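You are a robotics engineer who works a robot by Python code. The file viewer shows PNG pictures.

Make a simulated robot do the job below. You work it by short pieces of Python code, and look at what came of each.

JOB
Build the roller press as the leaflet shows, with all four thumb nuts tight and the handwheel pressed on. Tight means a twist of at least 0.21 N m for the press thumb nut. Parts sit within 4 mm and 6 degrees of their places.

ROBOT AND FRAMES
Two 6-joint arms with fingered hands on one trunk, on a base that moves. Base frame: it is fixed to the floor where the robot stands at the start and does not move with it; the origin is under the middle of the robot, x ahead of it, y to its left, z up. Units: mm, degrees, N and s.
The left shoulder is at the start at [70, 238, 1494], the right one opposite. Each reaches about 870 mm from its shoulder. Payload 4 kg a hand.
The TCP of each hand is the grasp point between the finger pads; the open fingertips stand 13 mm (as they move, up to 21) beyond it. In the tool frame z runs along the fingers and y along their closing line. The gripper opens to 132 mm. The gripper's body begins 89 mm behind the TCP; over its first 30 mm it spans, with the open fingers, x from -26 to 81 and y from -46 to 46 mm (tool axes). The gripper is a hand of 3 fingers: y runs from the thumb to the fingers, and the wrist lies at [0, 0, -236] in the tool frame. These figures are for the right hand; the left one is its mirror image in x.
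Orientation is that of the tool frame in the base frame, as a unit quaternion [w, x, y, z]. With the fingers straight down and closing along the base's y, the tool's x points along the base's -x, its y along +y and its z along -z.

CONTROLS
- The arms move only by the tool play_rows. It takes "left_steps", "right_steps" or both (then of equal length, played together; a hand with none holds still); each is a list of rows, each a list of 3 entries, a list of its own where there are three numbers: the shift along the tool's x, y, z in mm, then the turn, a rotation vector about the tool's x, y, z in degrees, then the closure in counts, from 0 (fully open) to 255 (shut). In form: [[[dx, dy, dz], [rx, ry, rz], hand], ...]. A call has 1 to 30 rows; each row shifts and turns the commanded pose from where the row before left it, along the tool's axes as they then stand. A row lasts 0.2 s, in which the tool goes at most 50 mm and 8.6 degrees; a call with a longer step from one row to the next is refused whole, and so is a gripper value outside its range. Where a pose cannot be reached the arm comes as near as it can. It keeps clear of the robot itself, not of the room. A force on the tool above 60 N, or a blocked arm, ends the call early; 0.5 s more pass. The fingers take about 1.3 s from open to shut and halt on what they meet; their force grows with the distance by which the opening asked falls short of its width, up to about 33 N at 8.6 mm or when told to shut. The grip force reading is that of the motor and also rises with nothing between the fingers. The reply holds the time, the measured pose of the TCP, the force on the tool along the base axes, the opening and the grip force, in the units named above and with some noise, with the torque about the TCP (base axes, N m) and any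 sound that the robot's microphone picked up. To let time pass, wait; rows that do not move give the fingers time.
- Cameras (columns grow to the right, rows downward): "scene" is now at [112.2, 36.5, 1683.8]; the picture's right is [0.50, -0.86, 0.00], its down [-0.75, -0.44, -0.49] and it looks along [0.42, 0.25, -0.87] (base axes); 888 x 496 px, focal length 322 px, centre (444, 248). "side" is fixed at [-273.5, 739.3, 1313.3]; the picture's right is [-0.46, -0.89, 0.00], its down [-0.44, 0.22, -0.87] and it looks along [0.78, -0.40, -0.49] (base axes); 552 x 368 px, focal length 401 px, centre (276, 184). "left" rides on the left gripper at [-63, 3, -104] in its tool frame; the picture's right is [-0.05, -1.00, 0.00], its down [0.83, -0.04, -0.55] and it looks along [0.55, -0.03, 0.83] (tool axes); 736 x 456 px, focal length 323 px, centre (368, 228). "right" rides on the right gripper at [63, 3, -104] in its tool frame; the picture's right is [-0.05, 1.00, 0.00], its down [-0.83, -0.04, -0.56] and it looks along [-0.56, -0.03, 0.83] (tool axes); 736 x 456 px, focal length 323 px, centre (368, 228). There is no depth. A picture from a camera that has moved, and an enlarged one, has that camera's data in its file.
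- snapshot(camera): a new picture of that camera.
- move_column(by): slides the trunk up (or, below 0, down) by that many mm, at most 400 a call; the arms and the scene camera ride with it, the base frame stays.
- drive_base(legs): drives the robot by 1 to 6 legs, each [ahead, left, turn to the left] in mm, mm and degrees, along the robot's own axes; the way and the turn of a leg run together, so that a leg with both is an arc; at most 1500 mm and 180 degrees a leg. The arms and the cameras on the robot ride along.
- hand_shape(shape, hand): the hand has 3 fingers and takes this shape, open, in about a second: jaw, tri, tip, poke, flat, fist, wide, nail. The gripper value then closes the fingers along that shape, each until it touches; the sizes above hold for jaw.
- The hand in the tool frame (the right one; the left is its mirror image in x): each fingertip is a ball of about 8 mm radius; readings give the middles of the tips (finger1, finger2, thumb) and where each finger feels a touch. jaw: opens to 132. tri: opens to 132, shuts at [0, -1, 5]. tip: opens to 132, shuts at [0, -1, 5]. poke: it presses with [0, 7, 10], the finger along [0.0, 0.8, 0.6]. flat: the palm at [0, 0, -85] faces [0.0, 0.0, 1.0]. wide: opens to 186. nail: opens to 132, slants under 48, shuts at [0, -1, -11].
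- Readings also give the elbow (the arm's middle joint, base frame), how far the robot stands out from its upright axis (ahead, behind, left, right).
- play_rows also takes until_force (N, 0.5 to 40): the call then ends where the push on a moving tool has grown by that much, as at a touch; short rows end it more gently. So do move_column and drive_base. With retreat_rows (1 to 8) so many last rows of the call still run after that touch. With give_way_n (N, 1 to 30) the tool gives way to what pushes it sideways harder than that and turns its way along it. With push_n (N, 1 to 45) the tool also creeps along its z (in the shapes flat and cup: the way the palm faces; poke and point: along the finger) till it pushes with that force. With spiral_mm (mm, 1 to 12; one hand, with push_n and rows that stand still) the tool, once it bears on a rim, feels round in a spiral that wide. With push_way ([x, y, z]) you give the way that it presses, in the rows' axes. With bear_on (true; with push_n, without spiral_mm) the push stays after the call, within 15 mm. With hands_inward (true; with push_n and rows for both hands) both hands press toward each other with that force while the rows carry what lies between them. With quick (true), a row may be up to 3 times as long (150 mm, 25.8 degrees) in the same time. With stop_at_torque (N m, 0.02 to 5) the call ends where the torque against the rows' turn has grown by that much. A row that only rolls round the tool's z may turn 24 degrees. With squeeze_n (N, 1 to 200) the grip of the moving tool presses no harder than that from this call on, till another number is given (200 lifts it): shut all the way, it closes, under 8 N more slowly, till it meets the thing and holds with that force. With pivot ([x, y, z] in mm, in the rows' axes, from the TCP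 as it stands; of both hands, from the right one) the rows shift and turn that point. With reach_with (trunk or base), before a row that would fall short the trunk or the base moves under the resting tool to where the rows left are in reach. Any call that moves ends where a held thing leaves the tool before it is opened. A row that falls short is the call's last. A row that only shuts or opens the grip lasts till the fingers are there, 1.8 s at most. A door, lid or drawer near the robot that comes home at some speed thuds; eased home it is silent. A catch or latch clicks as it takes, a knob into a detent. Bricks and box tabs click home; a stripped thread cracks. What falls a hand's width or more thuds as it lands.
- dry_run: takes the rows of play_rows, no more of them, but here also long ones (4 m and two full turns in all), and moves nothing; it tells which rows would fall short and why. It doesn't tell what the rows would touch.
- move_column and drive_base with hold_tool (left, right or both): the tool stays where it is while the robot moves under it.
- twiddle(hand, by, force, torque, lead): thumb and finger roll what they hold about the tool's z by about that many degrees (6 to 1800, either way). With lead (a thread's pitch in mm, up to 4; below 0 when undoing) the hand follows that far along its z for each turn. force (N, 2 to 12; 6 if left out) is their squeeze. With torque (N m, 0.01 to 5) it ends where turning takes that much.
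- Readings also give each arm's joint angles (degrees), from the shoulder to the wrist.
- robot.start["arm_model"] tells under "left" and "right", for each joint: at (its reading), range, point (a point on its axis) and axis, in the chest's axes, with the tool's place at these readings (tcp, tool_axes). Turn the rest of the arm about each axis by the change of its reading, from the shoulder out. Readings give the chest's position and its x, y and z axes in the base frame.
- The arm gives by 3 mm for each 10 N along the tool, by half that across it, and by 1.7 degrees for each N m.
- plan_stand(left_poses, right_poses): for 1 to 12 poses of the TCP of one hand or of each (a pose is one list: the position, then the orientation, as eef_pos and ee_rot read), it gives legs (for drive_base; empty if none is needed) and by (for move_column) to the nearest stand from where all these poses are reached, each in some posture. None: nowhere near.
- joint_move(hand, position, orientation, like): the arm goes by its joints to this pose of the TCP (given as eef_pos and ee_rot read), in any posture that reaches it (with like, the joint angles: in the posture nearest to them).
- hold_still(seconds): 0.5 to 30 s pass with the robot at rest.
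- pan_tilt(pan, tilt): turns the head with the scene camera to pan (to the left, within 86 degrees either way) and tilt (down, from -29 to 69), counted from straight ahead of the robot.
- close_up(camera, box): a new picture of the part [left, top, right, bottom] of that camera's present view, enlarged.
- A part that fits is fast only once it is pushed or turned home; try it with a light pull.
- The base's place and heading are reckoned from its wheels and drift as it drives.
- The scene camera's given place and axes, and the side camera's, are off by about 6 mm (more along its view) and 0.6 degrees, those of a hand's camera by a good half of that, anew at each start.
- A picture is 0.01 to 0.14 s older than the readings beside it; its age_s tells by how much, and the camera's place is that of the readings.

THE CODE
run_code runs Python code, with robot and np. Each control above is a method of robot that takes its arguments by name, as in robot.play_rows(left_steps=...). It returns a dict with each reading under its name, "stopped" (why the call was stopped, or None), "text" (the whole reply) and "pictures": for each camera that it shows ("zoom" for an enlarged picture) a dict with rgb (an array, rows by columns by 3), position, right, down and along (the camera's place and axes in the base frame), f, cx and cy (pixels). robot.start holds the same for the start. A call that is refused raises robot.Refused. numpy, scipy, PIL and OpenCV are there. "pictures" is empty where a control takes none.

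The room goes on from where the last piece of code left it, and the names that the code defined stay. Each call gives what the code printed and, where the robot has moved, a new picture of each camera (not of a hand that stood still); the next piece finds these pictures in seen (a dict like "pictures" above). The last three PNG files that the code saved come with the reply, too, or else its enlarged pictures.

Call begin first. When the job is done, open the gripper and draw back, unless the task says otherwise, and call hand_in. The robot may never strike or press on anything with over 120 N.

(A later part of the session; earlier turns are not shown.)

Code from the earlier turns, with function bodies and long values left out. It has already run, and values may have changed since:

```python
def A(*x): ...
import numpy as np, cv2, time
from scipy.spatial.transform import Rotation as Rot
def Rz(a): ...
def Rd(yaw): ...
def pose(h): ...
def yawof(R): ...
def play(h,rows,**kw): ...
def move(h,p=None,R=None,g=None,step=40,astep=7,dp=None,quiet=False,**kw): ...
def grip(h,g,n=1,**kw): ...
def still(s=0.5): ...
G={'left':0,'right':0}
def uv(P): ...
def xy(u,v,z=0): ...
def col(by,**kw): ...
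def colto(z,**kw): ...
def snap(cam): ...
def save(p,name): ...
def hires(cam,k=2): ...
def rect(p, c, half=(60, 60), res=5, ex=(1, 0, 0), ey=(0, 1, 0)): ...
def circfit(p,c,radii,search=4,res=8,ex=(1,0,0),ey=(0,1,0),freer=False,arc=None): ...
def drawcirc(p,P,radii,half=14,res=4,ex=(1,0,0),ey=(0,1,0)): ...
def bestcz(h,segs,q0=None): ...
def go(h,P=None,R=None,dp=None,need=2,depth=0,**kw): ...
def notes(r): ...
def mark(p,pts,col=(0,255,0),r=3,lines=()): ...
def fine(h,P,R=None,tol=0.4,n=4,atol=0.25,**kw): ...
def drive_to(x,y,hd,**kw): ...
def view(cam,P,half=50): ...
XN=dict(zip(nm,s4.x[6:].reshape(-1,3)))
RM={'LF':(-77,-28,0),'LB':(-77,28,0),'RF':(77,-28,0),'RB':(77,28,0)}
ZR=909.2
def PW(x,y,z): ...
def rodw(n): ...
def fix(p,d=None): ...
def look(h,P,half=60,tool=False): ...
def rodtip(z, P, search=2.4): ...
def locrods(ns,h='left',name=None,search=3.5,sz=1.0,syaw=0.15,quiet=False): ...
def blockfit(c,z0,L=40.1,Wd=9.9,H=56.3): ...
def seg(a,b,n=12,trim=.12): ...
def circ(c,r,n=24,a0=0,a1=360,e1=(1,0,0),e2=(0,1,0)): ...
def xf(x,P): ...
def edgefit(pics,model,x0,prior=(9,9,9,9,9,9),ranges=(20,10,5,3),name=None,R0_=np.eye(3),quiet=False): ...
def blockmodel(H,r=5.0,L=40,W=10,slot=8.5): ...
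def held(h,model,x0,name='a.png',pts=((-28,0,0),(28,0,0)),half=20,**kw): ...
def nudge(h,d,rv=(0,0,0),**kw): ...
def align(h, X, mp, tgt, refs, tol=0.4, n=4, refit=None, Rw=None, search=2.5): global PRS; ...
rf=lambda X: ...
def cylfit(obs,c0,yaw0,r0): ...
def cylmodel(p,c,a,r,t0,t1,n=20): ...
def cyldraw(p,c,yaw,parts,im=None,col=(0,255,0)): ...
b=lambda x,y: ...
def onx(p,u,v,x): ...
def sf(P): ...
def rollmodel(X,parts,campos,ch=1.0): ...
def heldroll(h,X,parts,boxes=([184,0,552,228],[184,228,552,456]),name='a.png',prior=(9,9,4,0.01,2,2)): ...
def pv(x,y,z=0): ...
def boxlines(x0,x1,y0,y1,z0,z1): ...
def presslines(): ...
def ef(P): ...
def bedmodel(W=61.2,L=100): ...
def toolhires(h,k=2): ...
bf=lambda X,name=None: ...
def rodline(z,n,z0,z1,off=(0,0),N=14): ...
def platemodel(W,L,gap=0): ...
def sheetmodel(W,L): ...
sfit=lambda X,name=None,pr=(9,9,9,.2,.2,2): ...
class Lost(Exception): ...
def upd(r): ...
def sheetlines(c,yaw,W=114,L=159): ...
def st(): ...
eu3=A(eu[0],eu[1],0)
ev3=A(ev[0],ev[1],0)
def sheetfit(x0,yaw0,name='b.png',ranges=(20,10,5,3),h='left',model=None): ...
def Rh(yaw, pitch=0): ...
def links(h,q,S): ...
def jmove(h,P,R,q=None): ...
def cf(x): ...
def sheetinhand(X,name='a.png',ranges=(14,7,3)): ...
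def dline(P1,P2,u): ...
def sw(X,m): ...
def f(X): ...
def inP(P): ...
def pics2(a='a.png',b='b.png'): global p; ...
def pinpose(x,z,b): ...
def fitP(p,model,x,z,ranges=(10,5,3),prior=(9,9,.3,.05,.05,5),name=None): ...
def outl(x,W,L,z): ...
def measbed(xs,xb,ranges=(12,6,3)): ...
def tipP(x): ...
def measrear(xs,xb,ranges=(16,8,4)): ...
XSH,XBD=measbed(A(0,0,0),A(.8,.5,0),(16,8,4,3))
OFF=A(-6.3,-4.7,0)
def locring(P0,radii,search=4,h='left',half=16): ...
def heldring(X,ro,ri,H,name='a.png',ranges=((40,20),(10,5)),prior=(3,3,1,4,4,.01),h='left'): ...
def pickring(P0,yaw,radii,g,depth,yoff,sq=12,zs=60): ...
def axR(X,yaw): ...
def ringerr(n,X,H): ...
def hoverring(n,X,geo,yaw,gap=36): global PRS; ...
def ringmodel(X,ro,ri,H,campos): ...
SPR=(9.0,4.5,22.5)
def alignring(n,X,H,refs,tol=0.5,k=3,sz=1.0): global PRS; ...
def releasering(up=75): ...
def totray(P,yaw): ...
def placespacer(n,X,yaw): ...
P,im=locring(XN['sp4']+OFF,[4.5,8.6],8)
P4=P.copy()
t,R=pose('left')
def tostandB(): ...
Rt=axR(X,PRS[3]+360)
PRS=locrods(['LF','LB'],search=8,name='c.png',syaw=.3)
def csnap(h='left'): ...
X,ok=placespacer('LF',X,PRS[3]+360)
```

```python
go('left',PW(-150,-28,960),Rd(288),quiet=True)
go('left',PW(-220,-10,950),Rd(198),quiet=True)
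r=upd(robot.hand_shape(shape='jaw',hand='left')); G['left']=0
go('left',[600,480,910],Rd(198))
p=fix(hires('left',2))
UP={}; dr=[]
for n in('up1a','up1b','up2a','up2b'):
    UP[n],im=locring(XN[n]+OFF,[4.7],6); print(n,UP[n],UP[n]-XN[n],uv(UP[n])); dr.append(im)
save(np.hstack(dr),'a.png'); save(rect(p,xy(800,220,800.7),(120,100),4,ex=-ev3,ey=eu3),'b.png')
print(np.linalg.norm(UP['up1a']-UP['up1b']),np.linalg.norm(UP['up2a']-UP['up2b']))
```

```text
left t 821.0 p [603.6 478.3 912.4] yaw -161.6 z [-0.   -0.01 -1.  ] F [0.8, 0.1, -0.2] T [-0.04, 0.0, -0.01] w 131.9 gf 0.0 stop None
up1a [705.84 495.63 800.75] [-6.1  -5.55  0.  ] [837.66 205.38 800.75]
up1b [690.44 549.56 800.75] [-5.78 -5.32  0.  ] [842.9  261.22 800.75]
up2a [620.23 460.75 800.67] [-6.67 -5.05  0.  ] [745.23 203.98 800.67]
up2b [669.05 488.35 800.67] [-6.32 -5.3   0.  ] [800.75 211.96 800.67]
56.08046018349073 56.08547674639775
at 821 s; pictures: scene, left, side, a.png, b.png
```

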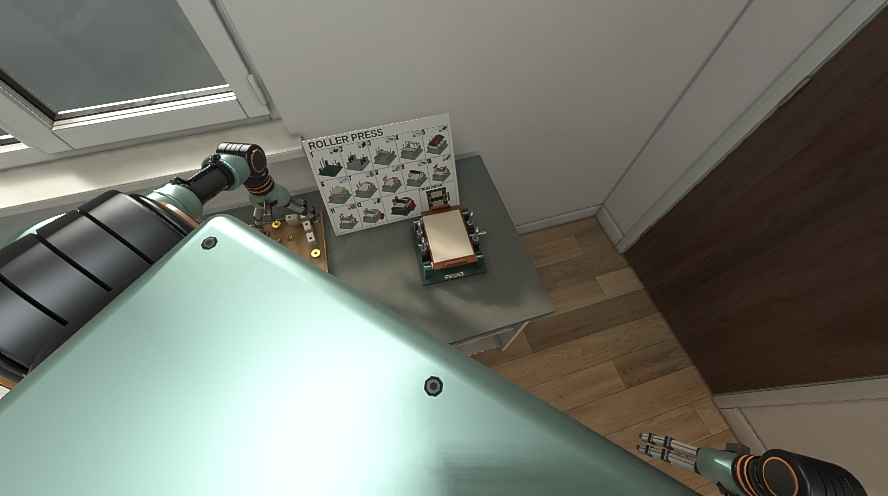

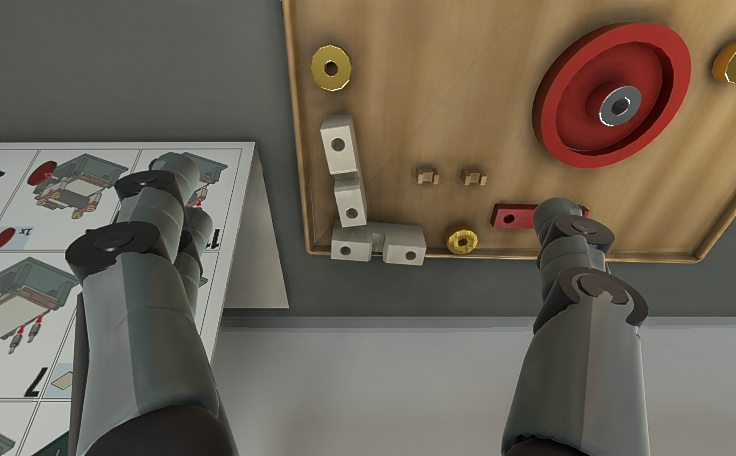

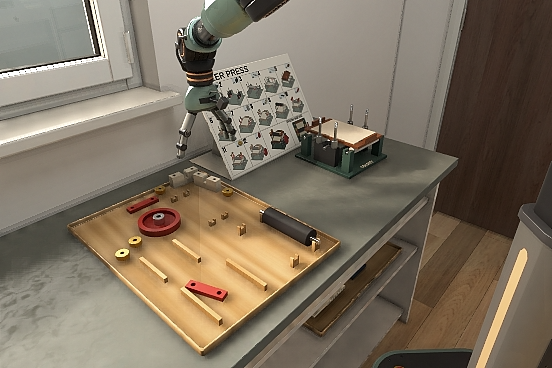

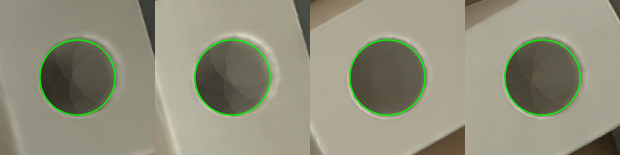

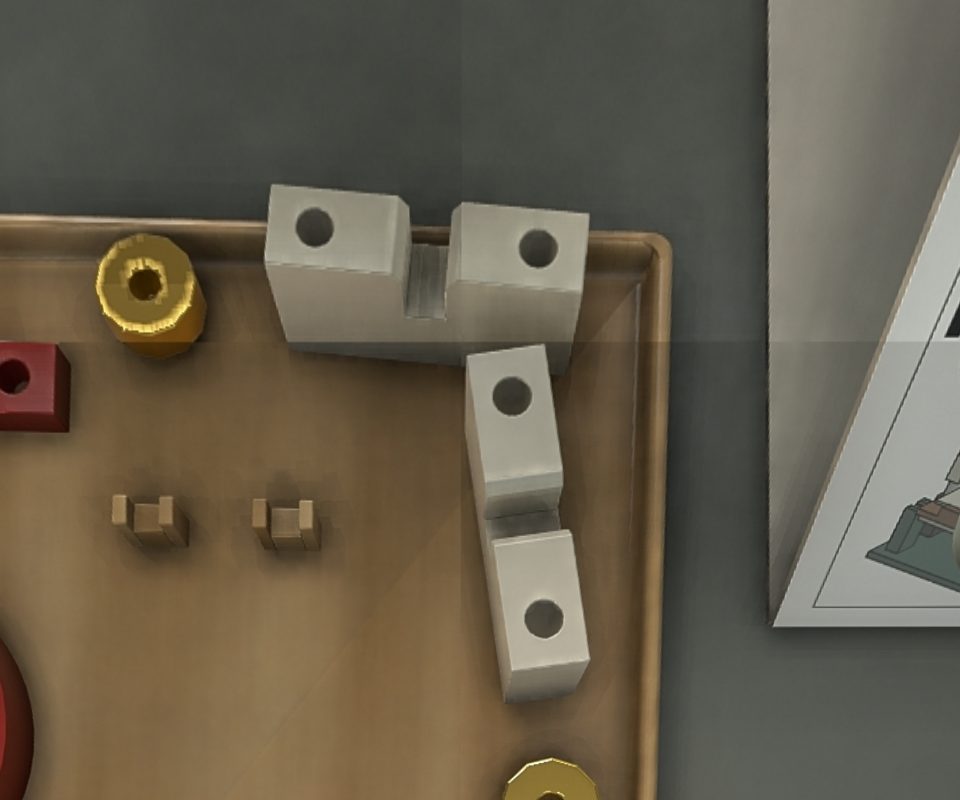

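```python
def blockpose(a,b):
    c=(a+b)/2; d=b-a; return c,np.degrees(np.arctan2(d[1],d[0]))
c,yw=blockpose(UP['up2a'],UP['up2b']); print(c,yw)
R=Rd(yw+180)
print(bestcz('left',[(c+A(0,0,70),R),(c+A(0,0,25),R)]))
go('left',c+A(0,0,70),R,g=188)
go('left',c+A(0,0,25)-R@A(0,-.7,0),R,step=15); fine('left',c+A(0,0,25)-R@A(0,-.7,0),R,n=2)
a_,i1=locring(UP['up2a'],[4.7],3); b_,i2=locring(UP['up2b'],[4.7],3); c,yw=blockpose(a_,b_)
t,Rr=pose('left'); print(c,yw,'in tool',Rr.T@(c-t),yawof(Rr)+360-180-yw); st()
save(np.hstack([i1,i2]),'a.png'); save(view('scene',c,110),'b.png'); save(view('side',c,110),'c.png')
```

```text
[644.64 474.55 800.67] 29.48243928048538
(15, np.float64(-70.59999999999991), np.int64(1400))
left t 822.0 p [642.4 473.2 870.3] yaw -150.8 z [ 0.    0.01 -1.  ] F [-0.5, -0.1, -0.2] T [0.03, -0.01, -0.02] w 82.3 gf 0.0 stop None
  trunk -> 1400 margin 15
left t 825.7 p [644.1 474.  826.2] yaw -150.8 z [ 0.   -0.01 -1.  ] F [0.0, -0.9, -0.2] T [0.01, 0.0, 0.01] w 35.1 gf 0.0 stop None
left fine 2 at [643.9 470.8 826.5] err [-1.09 -3.14  0.83] aerr 0.33 F [-0.7, -0.3, -0.9]
[645.1  473.6  800.67] 29.37978925572693 in tool [ 2.49 -1.72 25.83] 0.05523238899650451
  t 827.7 w 35.1 gf 0.0 z 826.5 F [-0.7, -0.3, -0.9] tips [[-12.0, 24.8, 4.9], [11.5, 25.7, 4.4], [-0.2, -25.8, 4.5]] touch None
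at 828 s; pictures: scene, right, left, side, a.png, b.png, c.png
```

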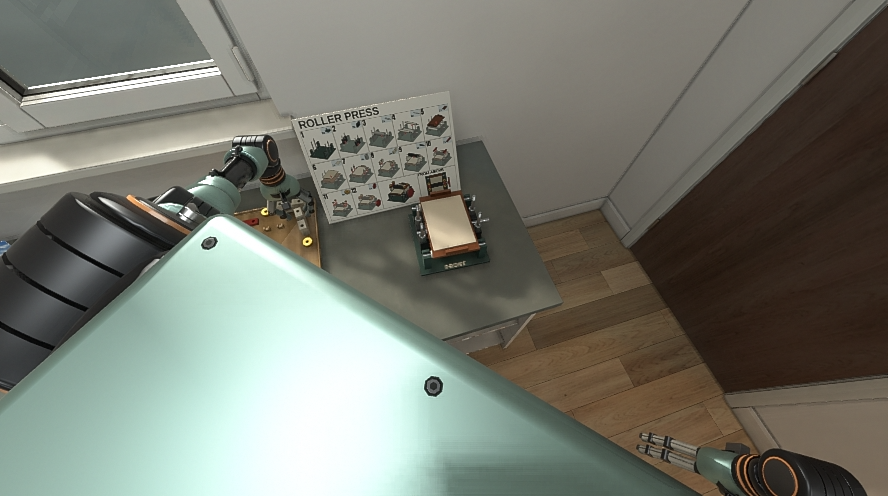

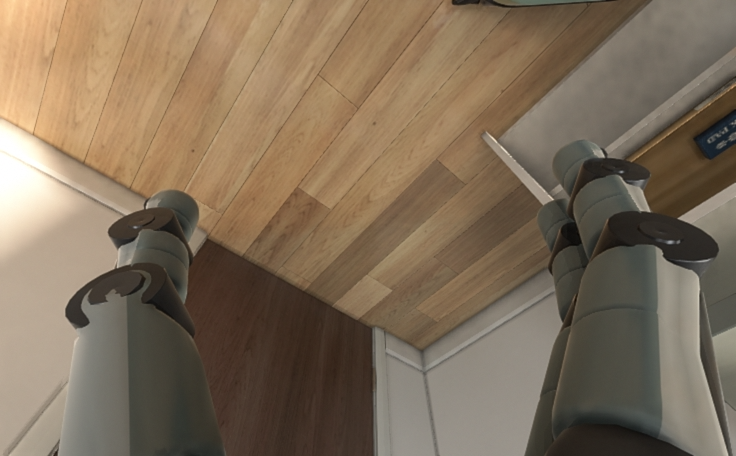

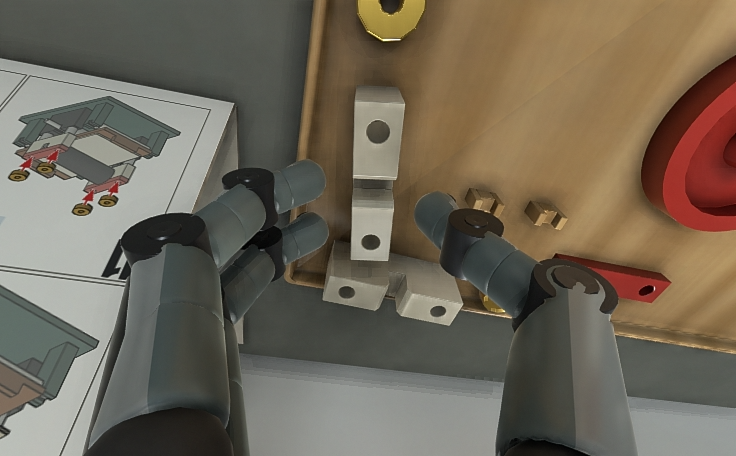

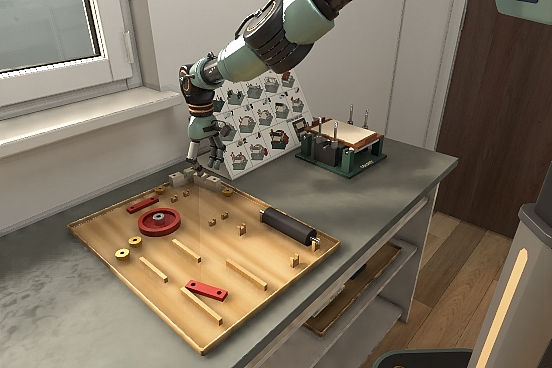

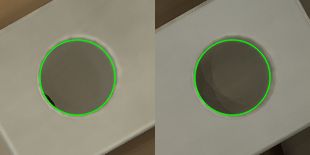

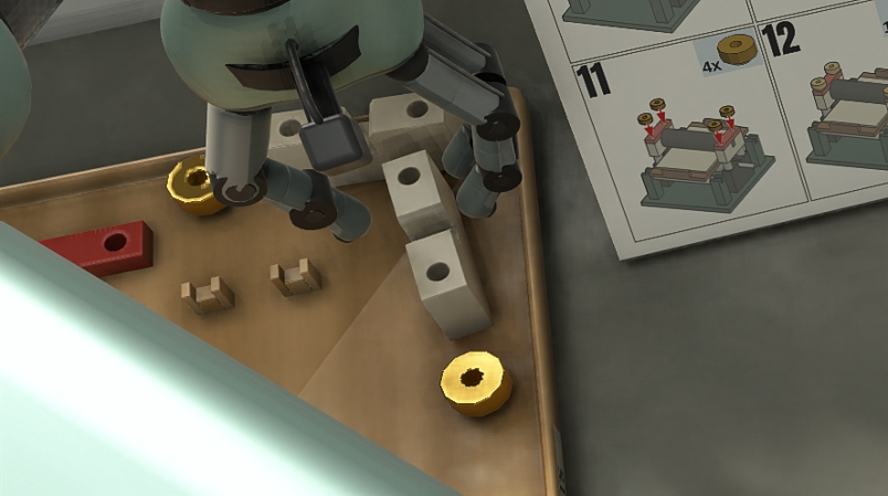

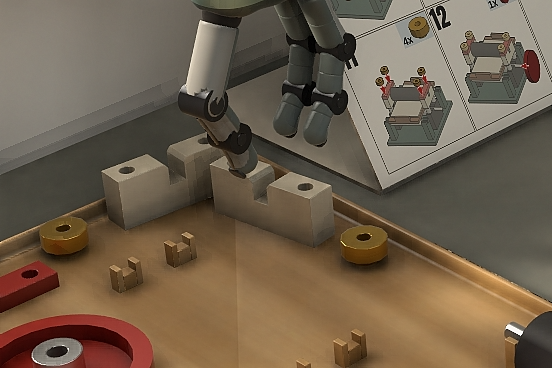

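```python
def gripblock(c,zt,sq=14):
    t,Rr=pose('left'); e=c-(t+Rr@A(0,-.7,0)); e[2]=0
    if np.linalg.norm(e)>1: nudge('left',e)
    r=col(zt-pose('left')[0][2],until_force=3); st()
    if r['stopped'] and pose('left')[0][2]>zt+3: return None
    r=play('left',[[[0,0,0],[0,0,0],255]]*2,squeeze_n=sq); notes(r); still(.5); st()
    return pose('left')[0][2]-c[2]
grip('left',195)
zt=gripblock(c,783.0)
if zt is not None:
    move('left',dp=[0,0,50],step=10); st()
    BM=blockmodel(33,r=4.7)
    X=held('left',BM,[0,-.7,zt,0,0,0],name='a.png',ranges=(20,10,5,3))
```

```text
left t 828.5 p [643.8 470.9 826.5] yaw -150.5 z [-0.01  0.   -1.  ] F [0.5, -0.5, -0.2] T [0.01, 0.01, -0.02] w 29.7 gf 0.0 stop None
  t 832.2 w 30.8 gf 0.1 z 782.8 F [0.3, 0.2, 0.2] tips [[-12.2, 23.6, 5.2], [12.6, 23.0, 5.4], [-0.1, -23.6, 4.5]] touch None
  t 834.1 w 16.6 gf 14.0 z 782.4 F [-0.2, 0.0, -0.1] tips [[-11.4, 15.8, 4.9], [11.5, 15.7, 5.0], [0.2, -15.4, 2.1]] touch [[-12.2, 10.5, 5.0], [10.2, 9.7, 4.8], [-0.2, -9.2, 4.1]]
left t 835.6 p [644.8 474.2 834.3] yaw -150.5 z [-0.01  0.   -1.  ] F [-0.7, 0.6, -0.2] T [-0.01, 0.01, 0.04] w 16.6 gf 14.3 stop None
  t 835.6 w 16.6 gf 14.3 z 834.3 F [-0.7, 0.6, -0.2] tips [[-11.4, 15.8, 4.9], [11.5, 15.7, 5.0], [0.2, -15.4, 2.1]] touch [[-12.9, 10.9, 4.8], [11.2, 10.0, 4.5], [0.0, -9.9, 4.4]]
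fit [  1.03   0.22 -17.13   0.68  -0.17  -0.52] med res 0.86 144
at 836 s; pictures: scene, right, left, side, a.png
```

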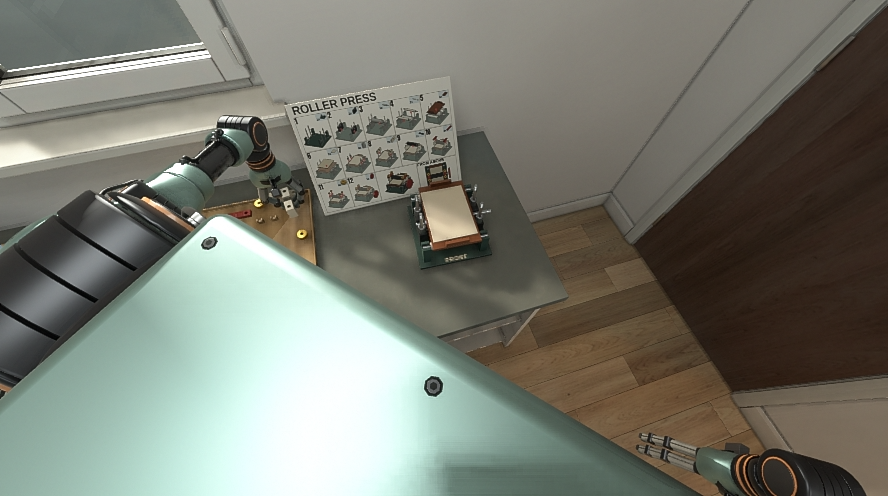

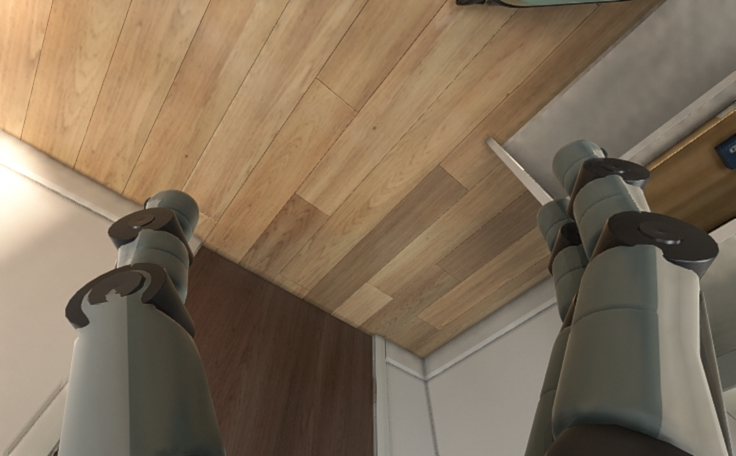

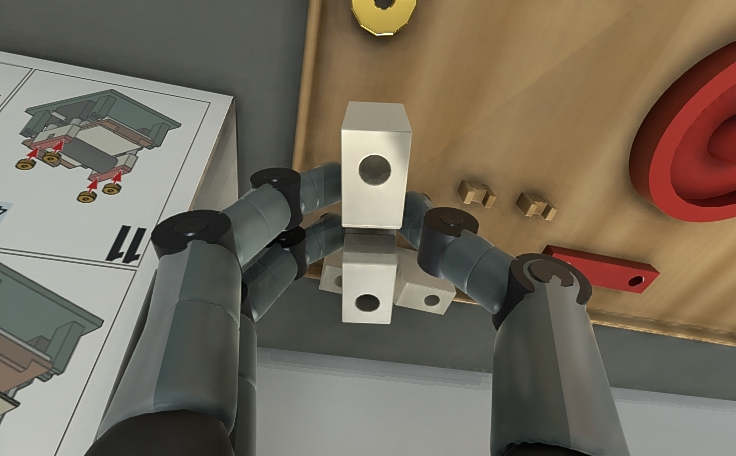

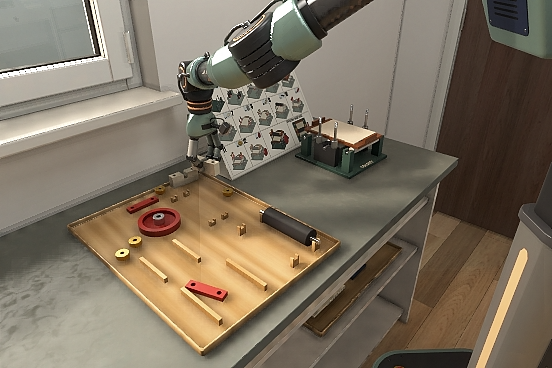

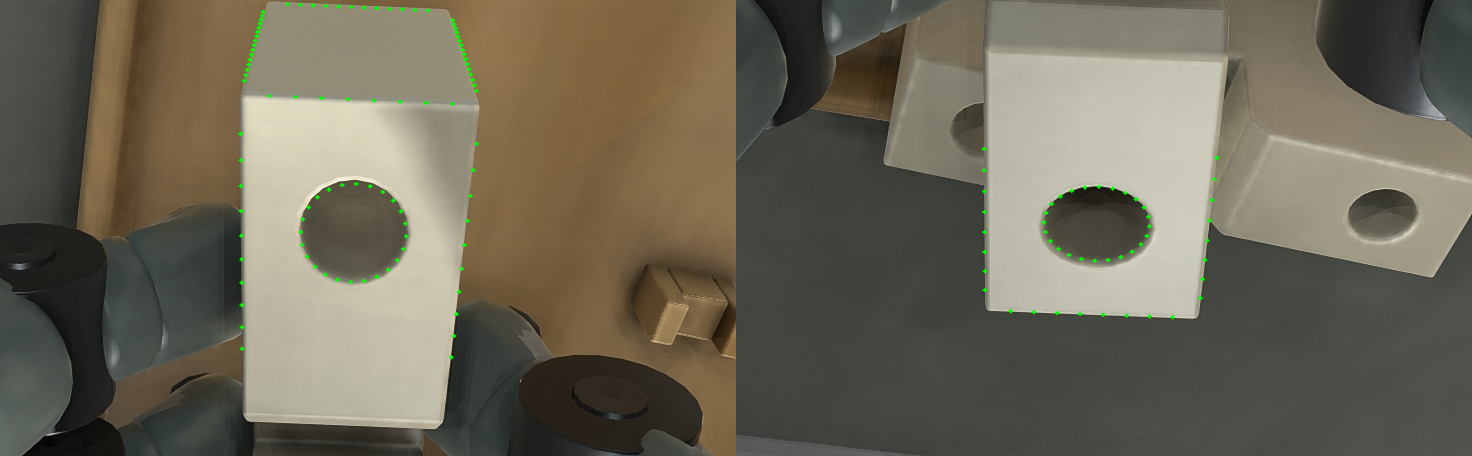

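```python
BM=blockmodel(33.5,r=5.0)
def refitB(X,name='a.png'): return held('left',BM,X,name=name,ranges=(10,5,3),prior=(3,3,3,3,1.5,3))
X=refitB(X)
def partpose(X,mp,Pw,Rw):
    Rt=Rw@Rot.from_rotvec(np.radians(X[3:6])).as_matrix().T; return np.array(Pw)-Rt@xf(X,A(*mp)),Rt
go('left',xy(690,200,890),Rd(200),quiet=True)
go('left',PW(-190,0,965),Rd(198),quiet=True)
Rw=Rd(PRS[3]+180); sx=77
T,Rt=partpose(X,(0,0,33.5),PW(sx,0,ZR+40),Rw)
go('left',T,Rt); st()
X=refitB(X)
PRS=locrods(['LF','LB'],search=4,name='c.png')
save(mark(csnap(),[rodw(n) for n in RM]),'b.png')
```

```text
fit [  1.19   0.21 -16.95   0.75   0.33  -0.53] med res 0.50 132
  trunk -> 1430 margin 13.4
left t 842.7 p [663.2 -30.6 963. ] yaw -162.8 z [-0.01 -0.01 -1.  ] F [0.4, -0.8, -0.4] T [0.01, -0.01, 0.0] w 16.6 gf 14.2 stop None
  t 842.7 w 16.6 gf 14.2 z 963.0 F [0.4, -0.8, -0.4] tips [[-11.1, 15.2, 4.5], [11.5, 15.7, 5.0], [1.1, -15.7, 3.6]] touch [[-12.1, 9.3, 5.1], [10.8, 9.2, 5.3], [0.6, -10.2, 4.8]]
fit [  1.46  -0.19 -16.91   0.69   0.65  -0.79] med res 0.37 135
press [636.81  41.31 908.54  17.7 ] shift [-2.22  0.83 -0.18  0.01] res [ 0.  -0.  -0.   0.  -0.2  0.1]
at 843 s; pictures: scene, right, left, side, a.png, c.png, b.png
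```

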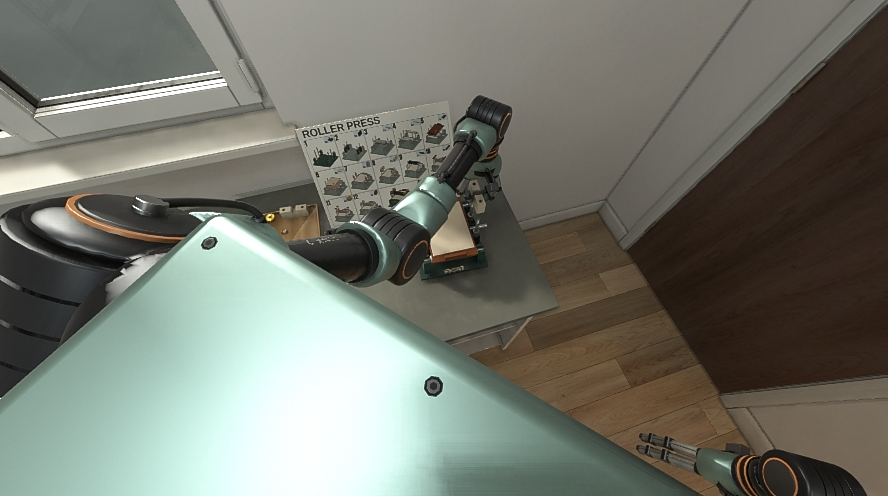

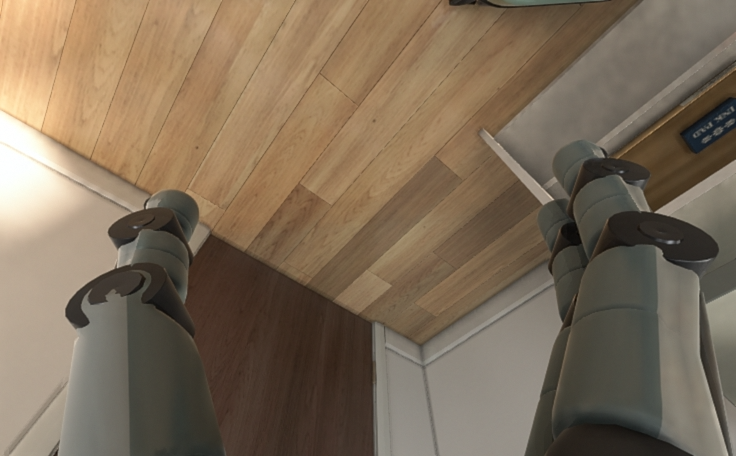

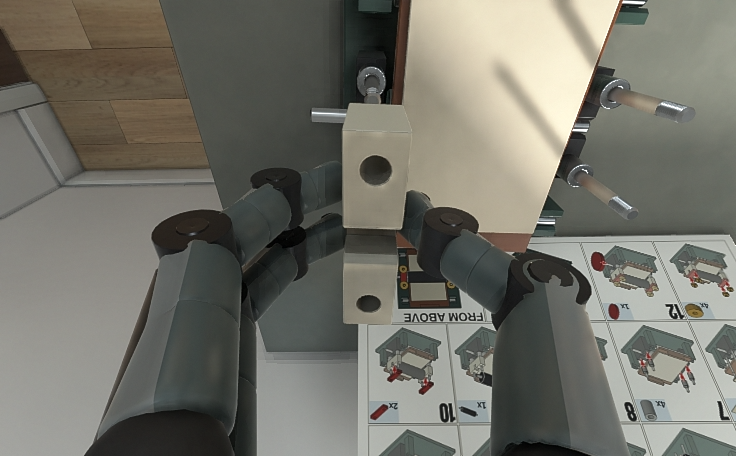

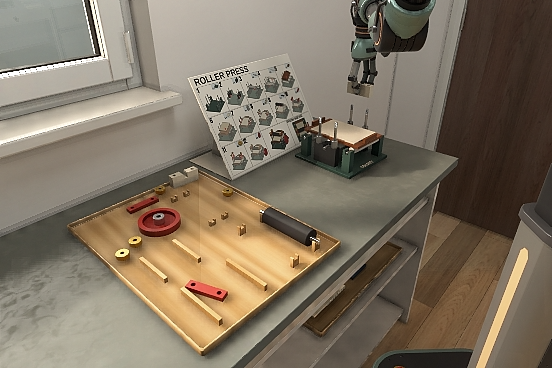

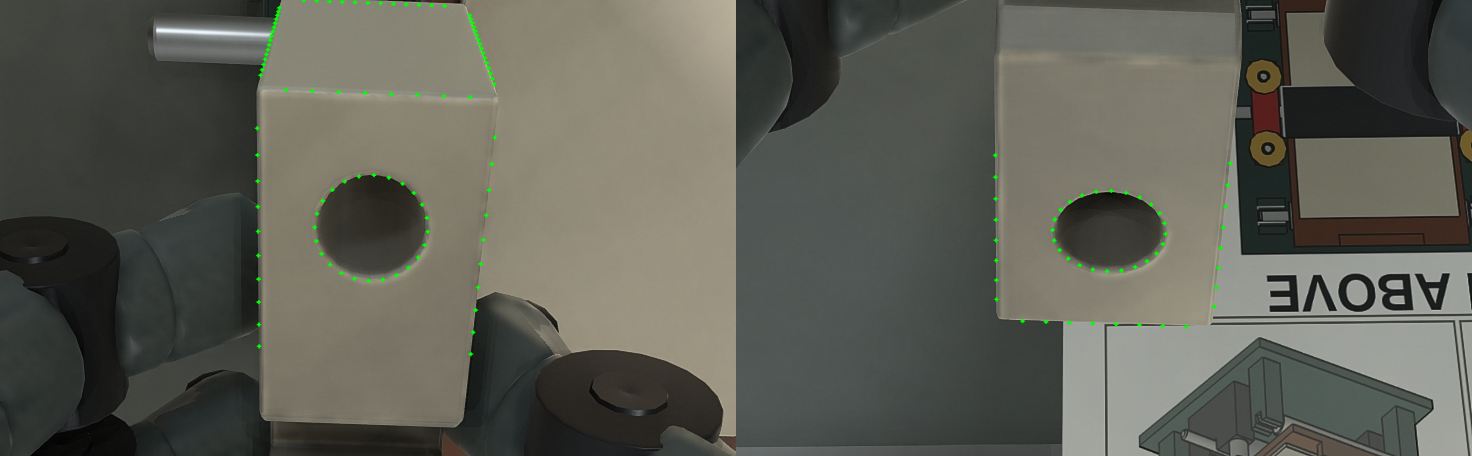

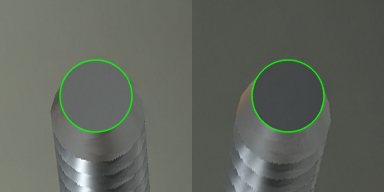

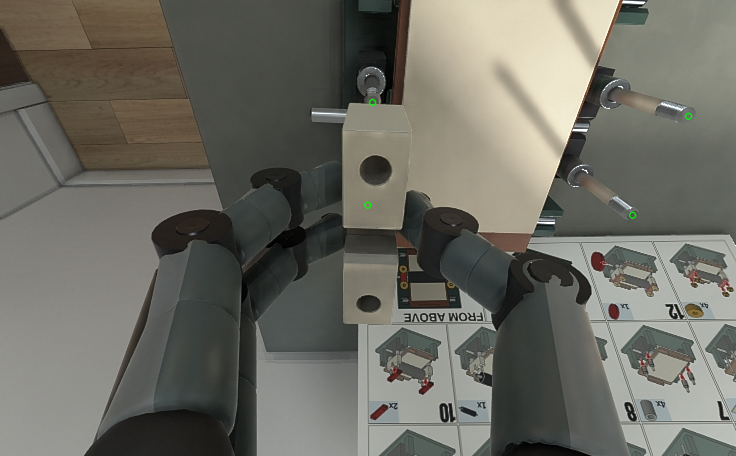

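```python
def barerr(X,H,sx):
    t,R=pose('left'); e=PW(sx,0,ZR)-(t+R@xf(X,A(0,0,H)))
    rv=np.degrees(Rot.from_matrix(Rd(PRS[3]+180)@(R@Rot.from_rotvec(np.radians(X[3:6])).as_matrix()).T).as_rotvec())
    print('  err',e.round(2),'rot',rv.round(2)); return e,rv
def alignbar(X,H,sx,refs,tol=.5,k=3,sz=1.0,search=3):
    global PRS
    for i in range(k+1):
        PRS=locrods(refs,search=search,quiet=True,sz=sz,syaw=.3,name='c.png'); e,rv=barerr(X,H,sx)
        if (np.hypot(e[0],e[1])<tol and np.abs(rv).max()<.7) or i==k: return e
        if np.abs(rv).max()<.4: rv=rv*0
        t,R=pose('left'); d=e-np.cross(np.radians(rv),R@xf(X,A(0,0,H))); d[2]=0
        nudge('left',d,rv)
col(20)
e=alignbar(X,33.5,77,['RF','LF','LB'])
col(e[2]+25); X=refitB(X)
e=alignbar(X,33.5,77,['LF','LB'],k=0,sz=.5)
r=col(e[2]+4,until_force=3)
e=alignbar(X,33.5,77,['LB'],k=0,sz=.1)
save(mark(csnap(),[rodw(n) for n in RM]),'b.png')
```

```text
err [ -3.66  -2.39 -57.54] rot [-0.43 -0.1  -0.36]
  err [  2.63  -1.8  -55.53] rot [ 0.03 -0.03  1.45]
  err [  1.92  -0.52 -53.8 ] rot [-0.09 -0.05  1.05]
  err [ -3.13  -2.83 -52.55] rot [-0.02  0.18 -1.1 ]
fit [  2.36   0.29 -15.     2.39  -1.33  -0.91] med res 0.49 124
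  err [ -2.28   0.86 -27.51] rot [-0.99 -2.24 -1.22]
  err [-2.8  -0.01 -3.91] rot [-0.99 -2.24 -1.22]
at 849 s; pictures: scene, right, left, side, a.png, c.png, b.png
```

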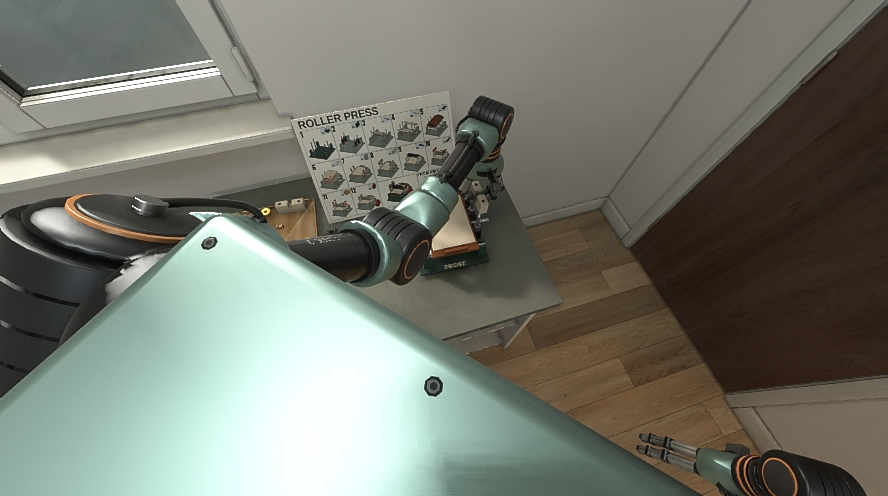

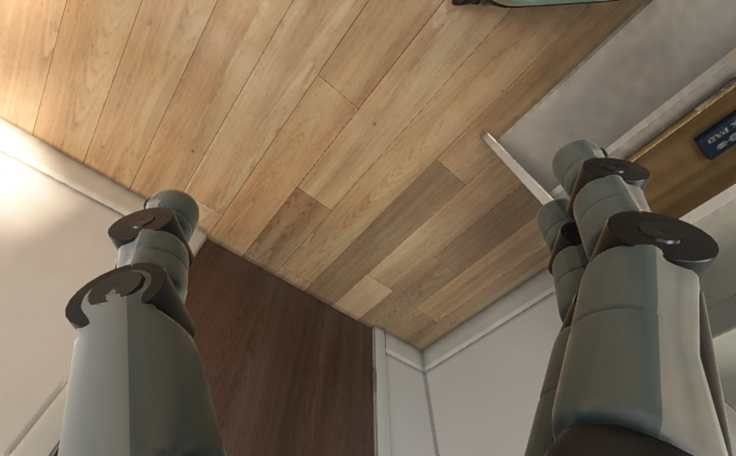

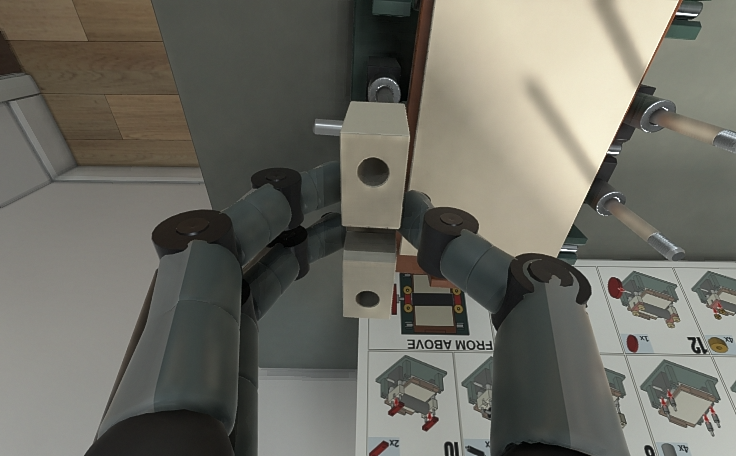

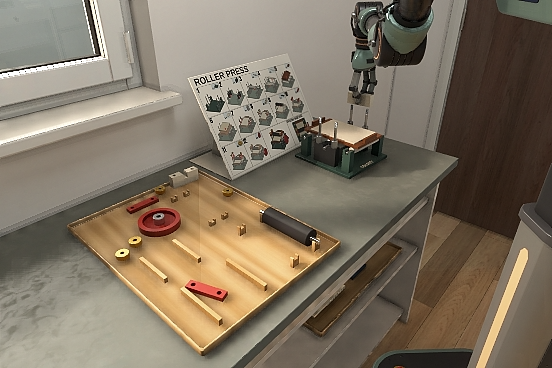

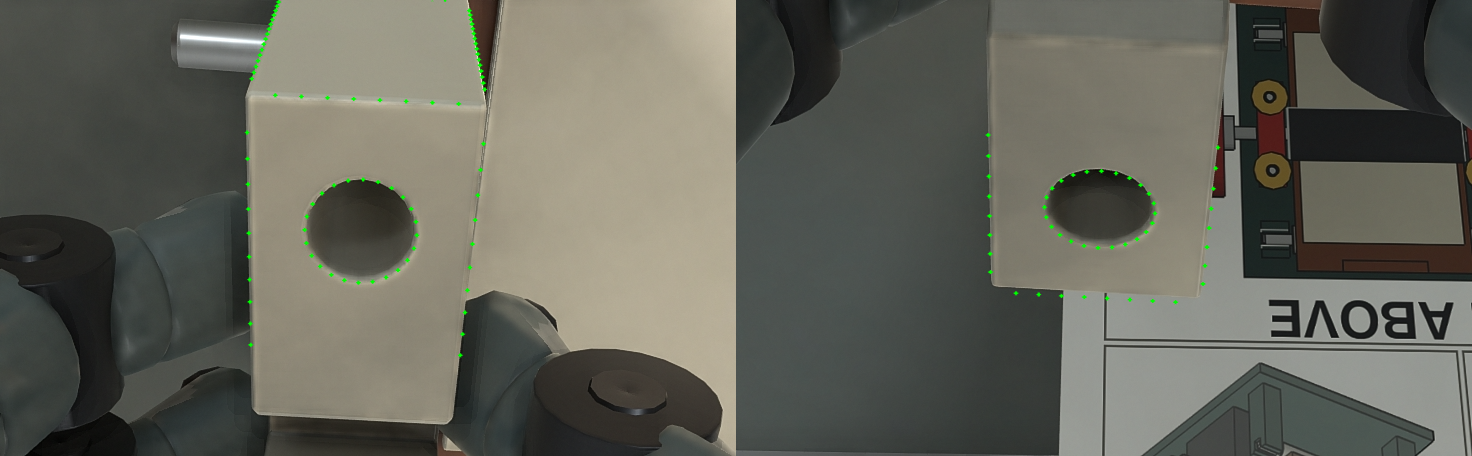

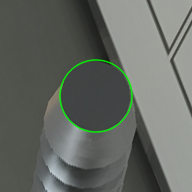

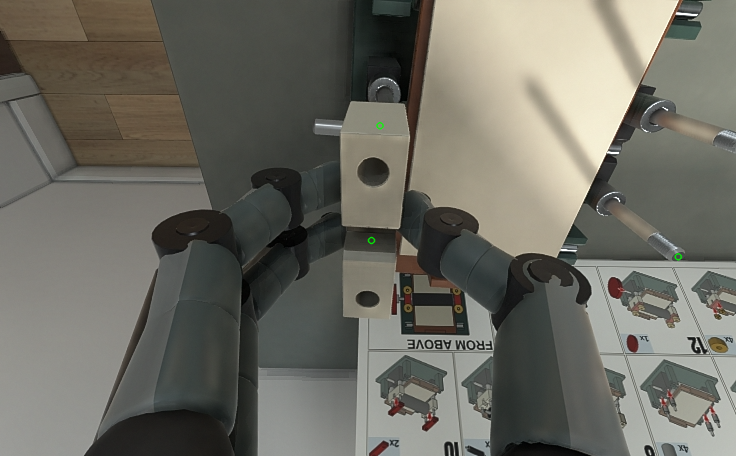

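```python
print(PRS)
PRS=A(636.81,41.31,908.54,17.7)
p=fix(hires('left',2))
def pressfromsheet(p,model,name=None,ranges=(24,12,6,3)):
    X_=edgefit([p],model,np.r_[PW(XSH[0],XSH[1],854.33),0,0,0],prior=(9,9,3,.01,.01,1),R0_=Rz(PRS[3]-90+XSH[2]),ranges=ranges,name=name,quiet=False)
    yaw=PRS[3]+X_[5]; c_=X_[:3]-Rz(yaw-90)@A(XSH[0],XSH[1],0)
    return A(c_[0],c_[1],c_[2]+ZR-854.33,yaw)
mdl=[seg((57,-70,0),(57,-25,0),12,0),seg((-57,-70,0),(-57,75,0),30,0),seg((-55,79.5,0),(-35,79.5,0),10,0),seg((25,79.5,0),(45,79.5,0),8,0)]
Ps=pressfromsheet(p,mdl,'b.png'); print(Ps)
PRS=Ps.copy(); P2=locrods(['LB'],search=3,sz=.1,syaw=.05)
X=held('left',BM,X,name='a.png',ranges=(10,5,3),prior=(3,3,3,3,3,3),half=24)
barerr(X,33.5,77)
```

```text
[636.43  36.91 910.71  18.42]
fit [628.68  37.87 853.87  -0.     0.     0.04] med res 0.03 53
[629.19  37.21 908.74  17.74]
press [629.27  40.04 908.74  17.74] shift [0.08 2.83 0.   0.  ] res [ 0. -0.  0.  0.]
fit [  2.3    0.31 -14.86   2.62  -2.06  -1.01] med res 0.51 144
  err [-10.42   0.05  -5.75] rot [-1. -3. -2.]
at 849 s; pictures: b.png, a.png
```

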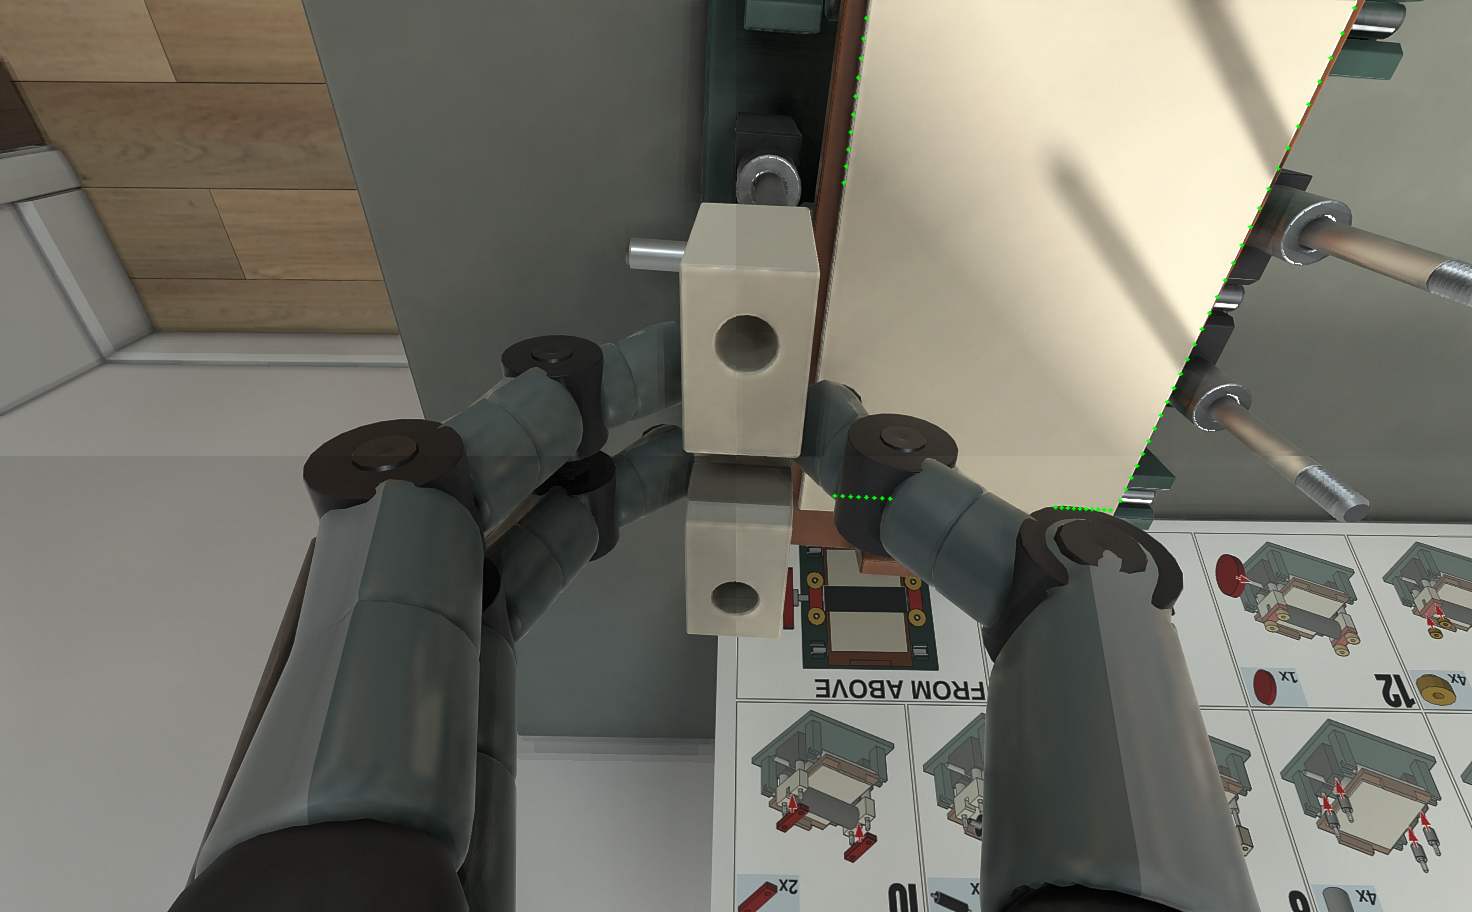

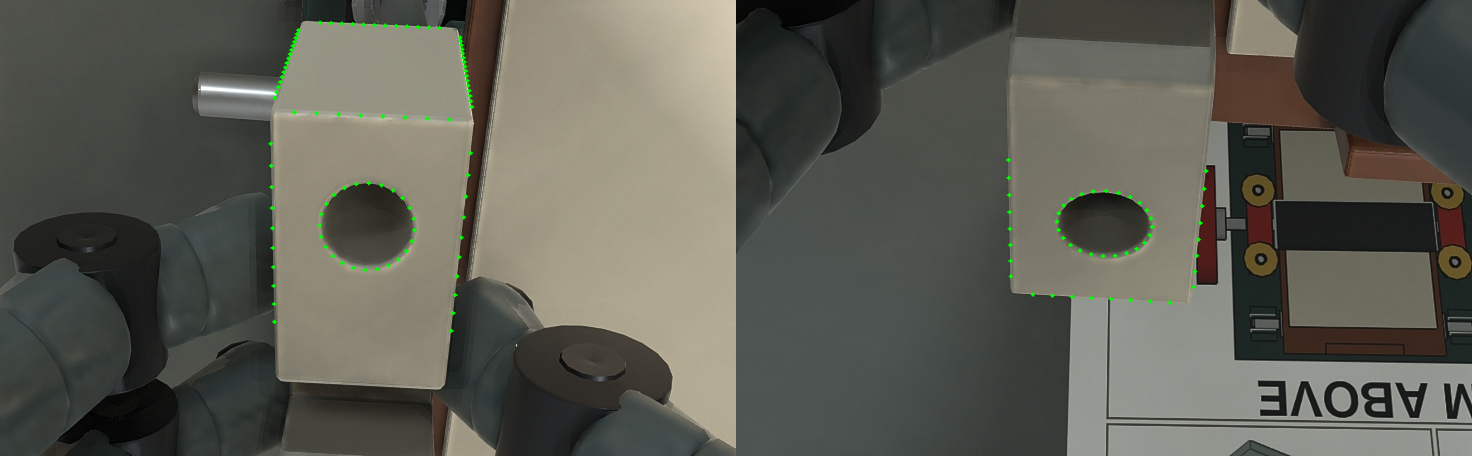

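```python
PRS=A(637.29,39.81,908.74,17.74)
mdl=[seg((57,-70,0),(57,-25,0),12,0),seg((-57,-70,0),(-57,70,0),30,0)]
P2=locrods(['LB'],search=3,sz=.1,syaw=.05,name='c.png'); PRS=P2.copy()
Ps=pressfromsheet(p,mdl,'b.png',(8,4,3)); print(Ps,Rz(PRS[3]-90).T@(Ps[:3]-PRS[:3]))
e,rv=barerr(X,33.5,77)
z=look('left',PW(77,-28,855),14); P,rr,s_=circfit(z,PW(77,-28,854.9),[9.0],search=3); print('RF spacer',inP(P)); save(drawcirc(z,P,rr,14,10),'a.png')
```

```text
press [635.99  39.62 908.74  17.74] shift [-1.3  -0.19  0.    0.  ] res [-0. -0.  0.  0.]
fit [635.55  40.06 853.98   0.     0.    -0.04] med res 0.01 42
[636.06  39.4  908.85  17.7 ] [0.23 0.   0.11]
  err [-3.61  2.46 -5.75] rot [-1. -3. -2.]
RF spacer [ 76.91 -28.34 854.9 ]
at 849 s; pictures: c.png, b.png, a.png
```

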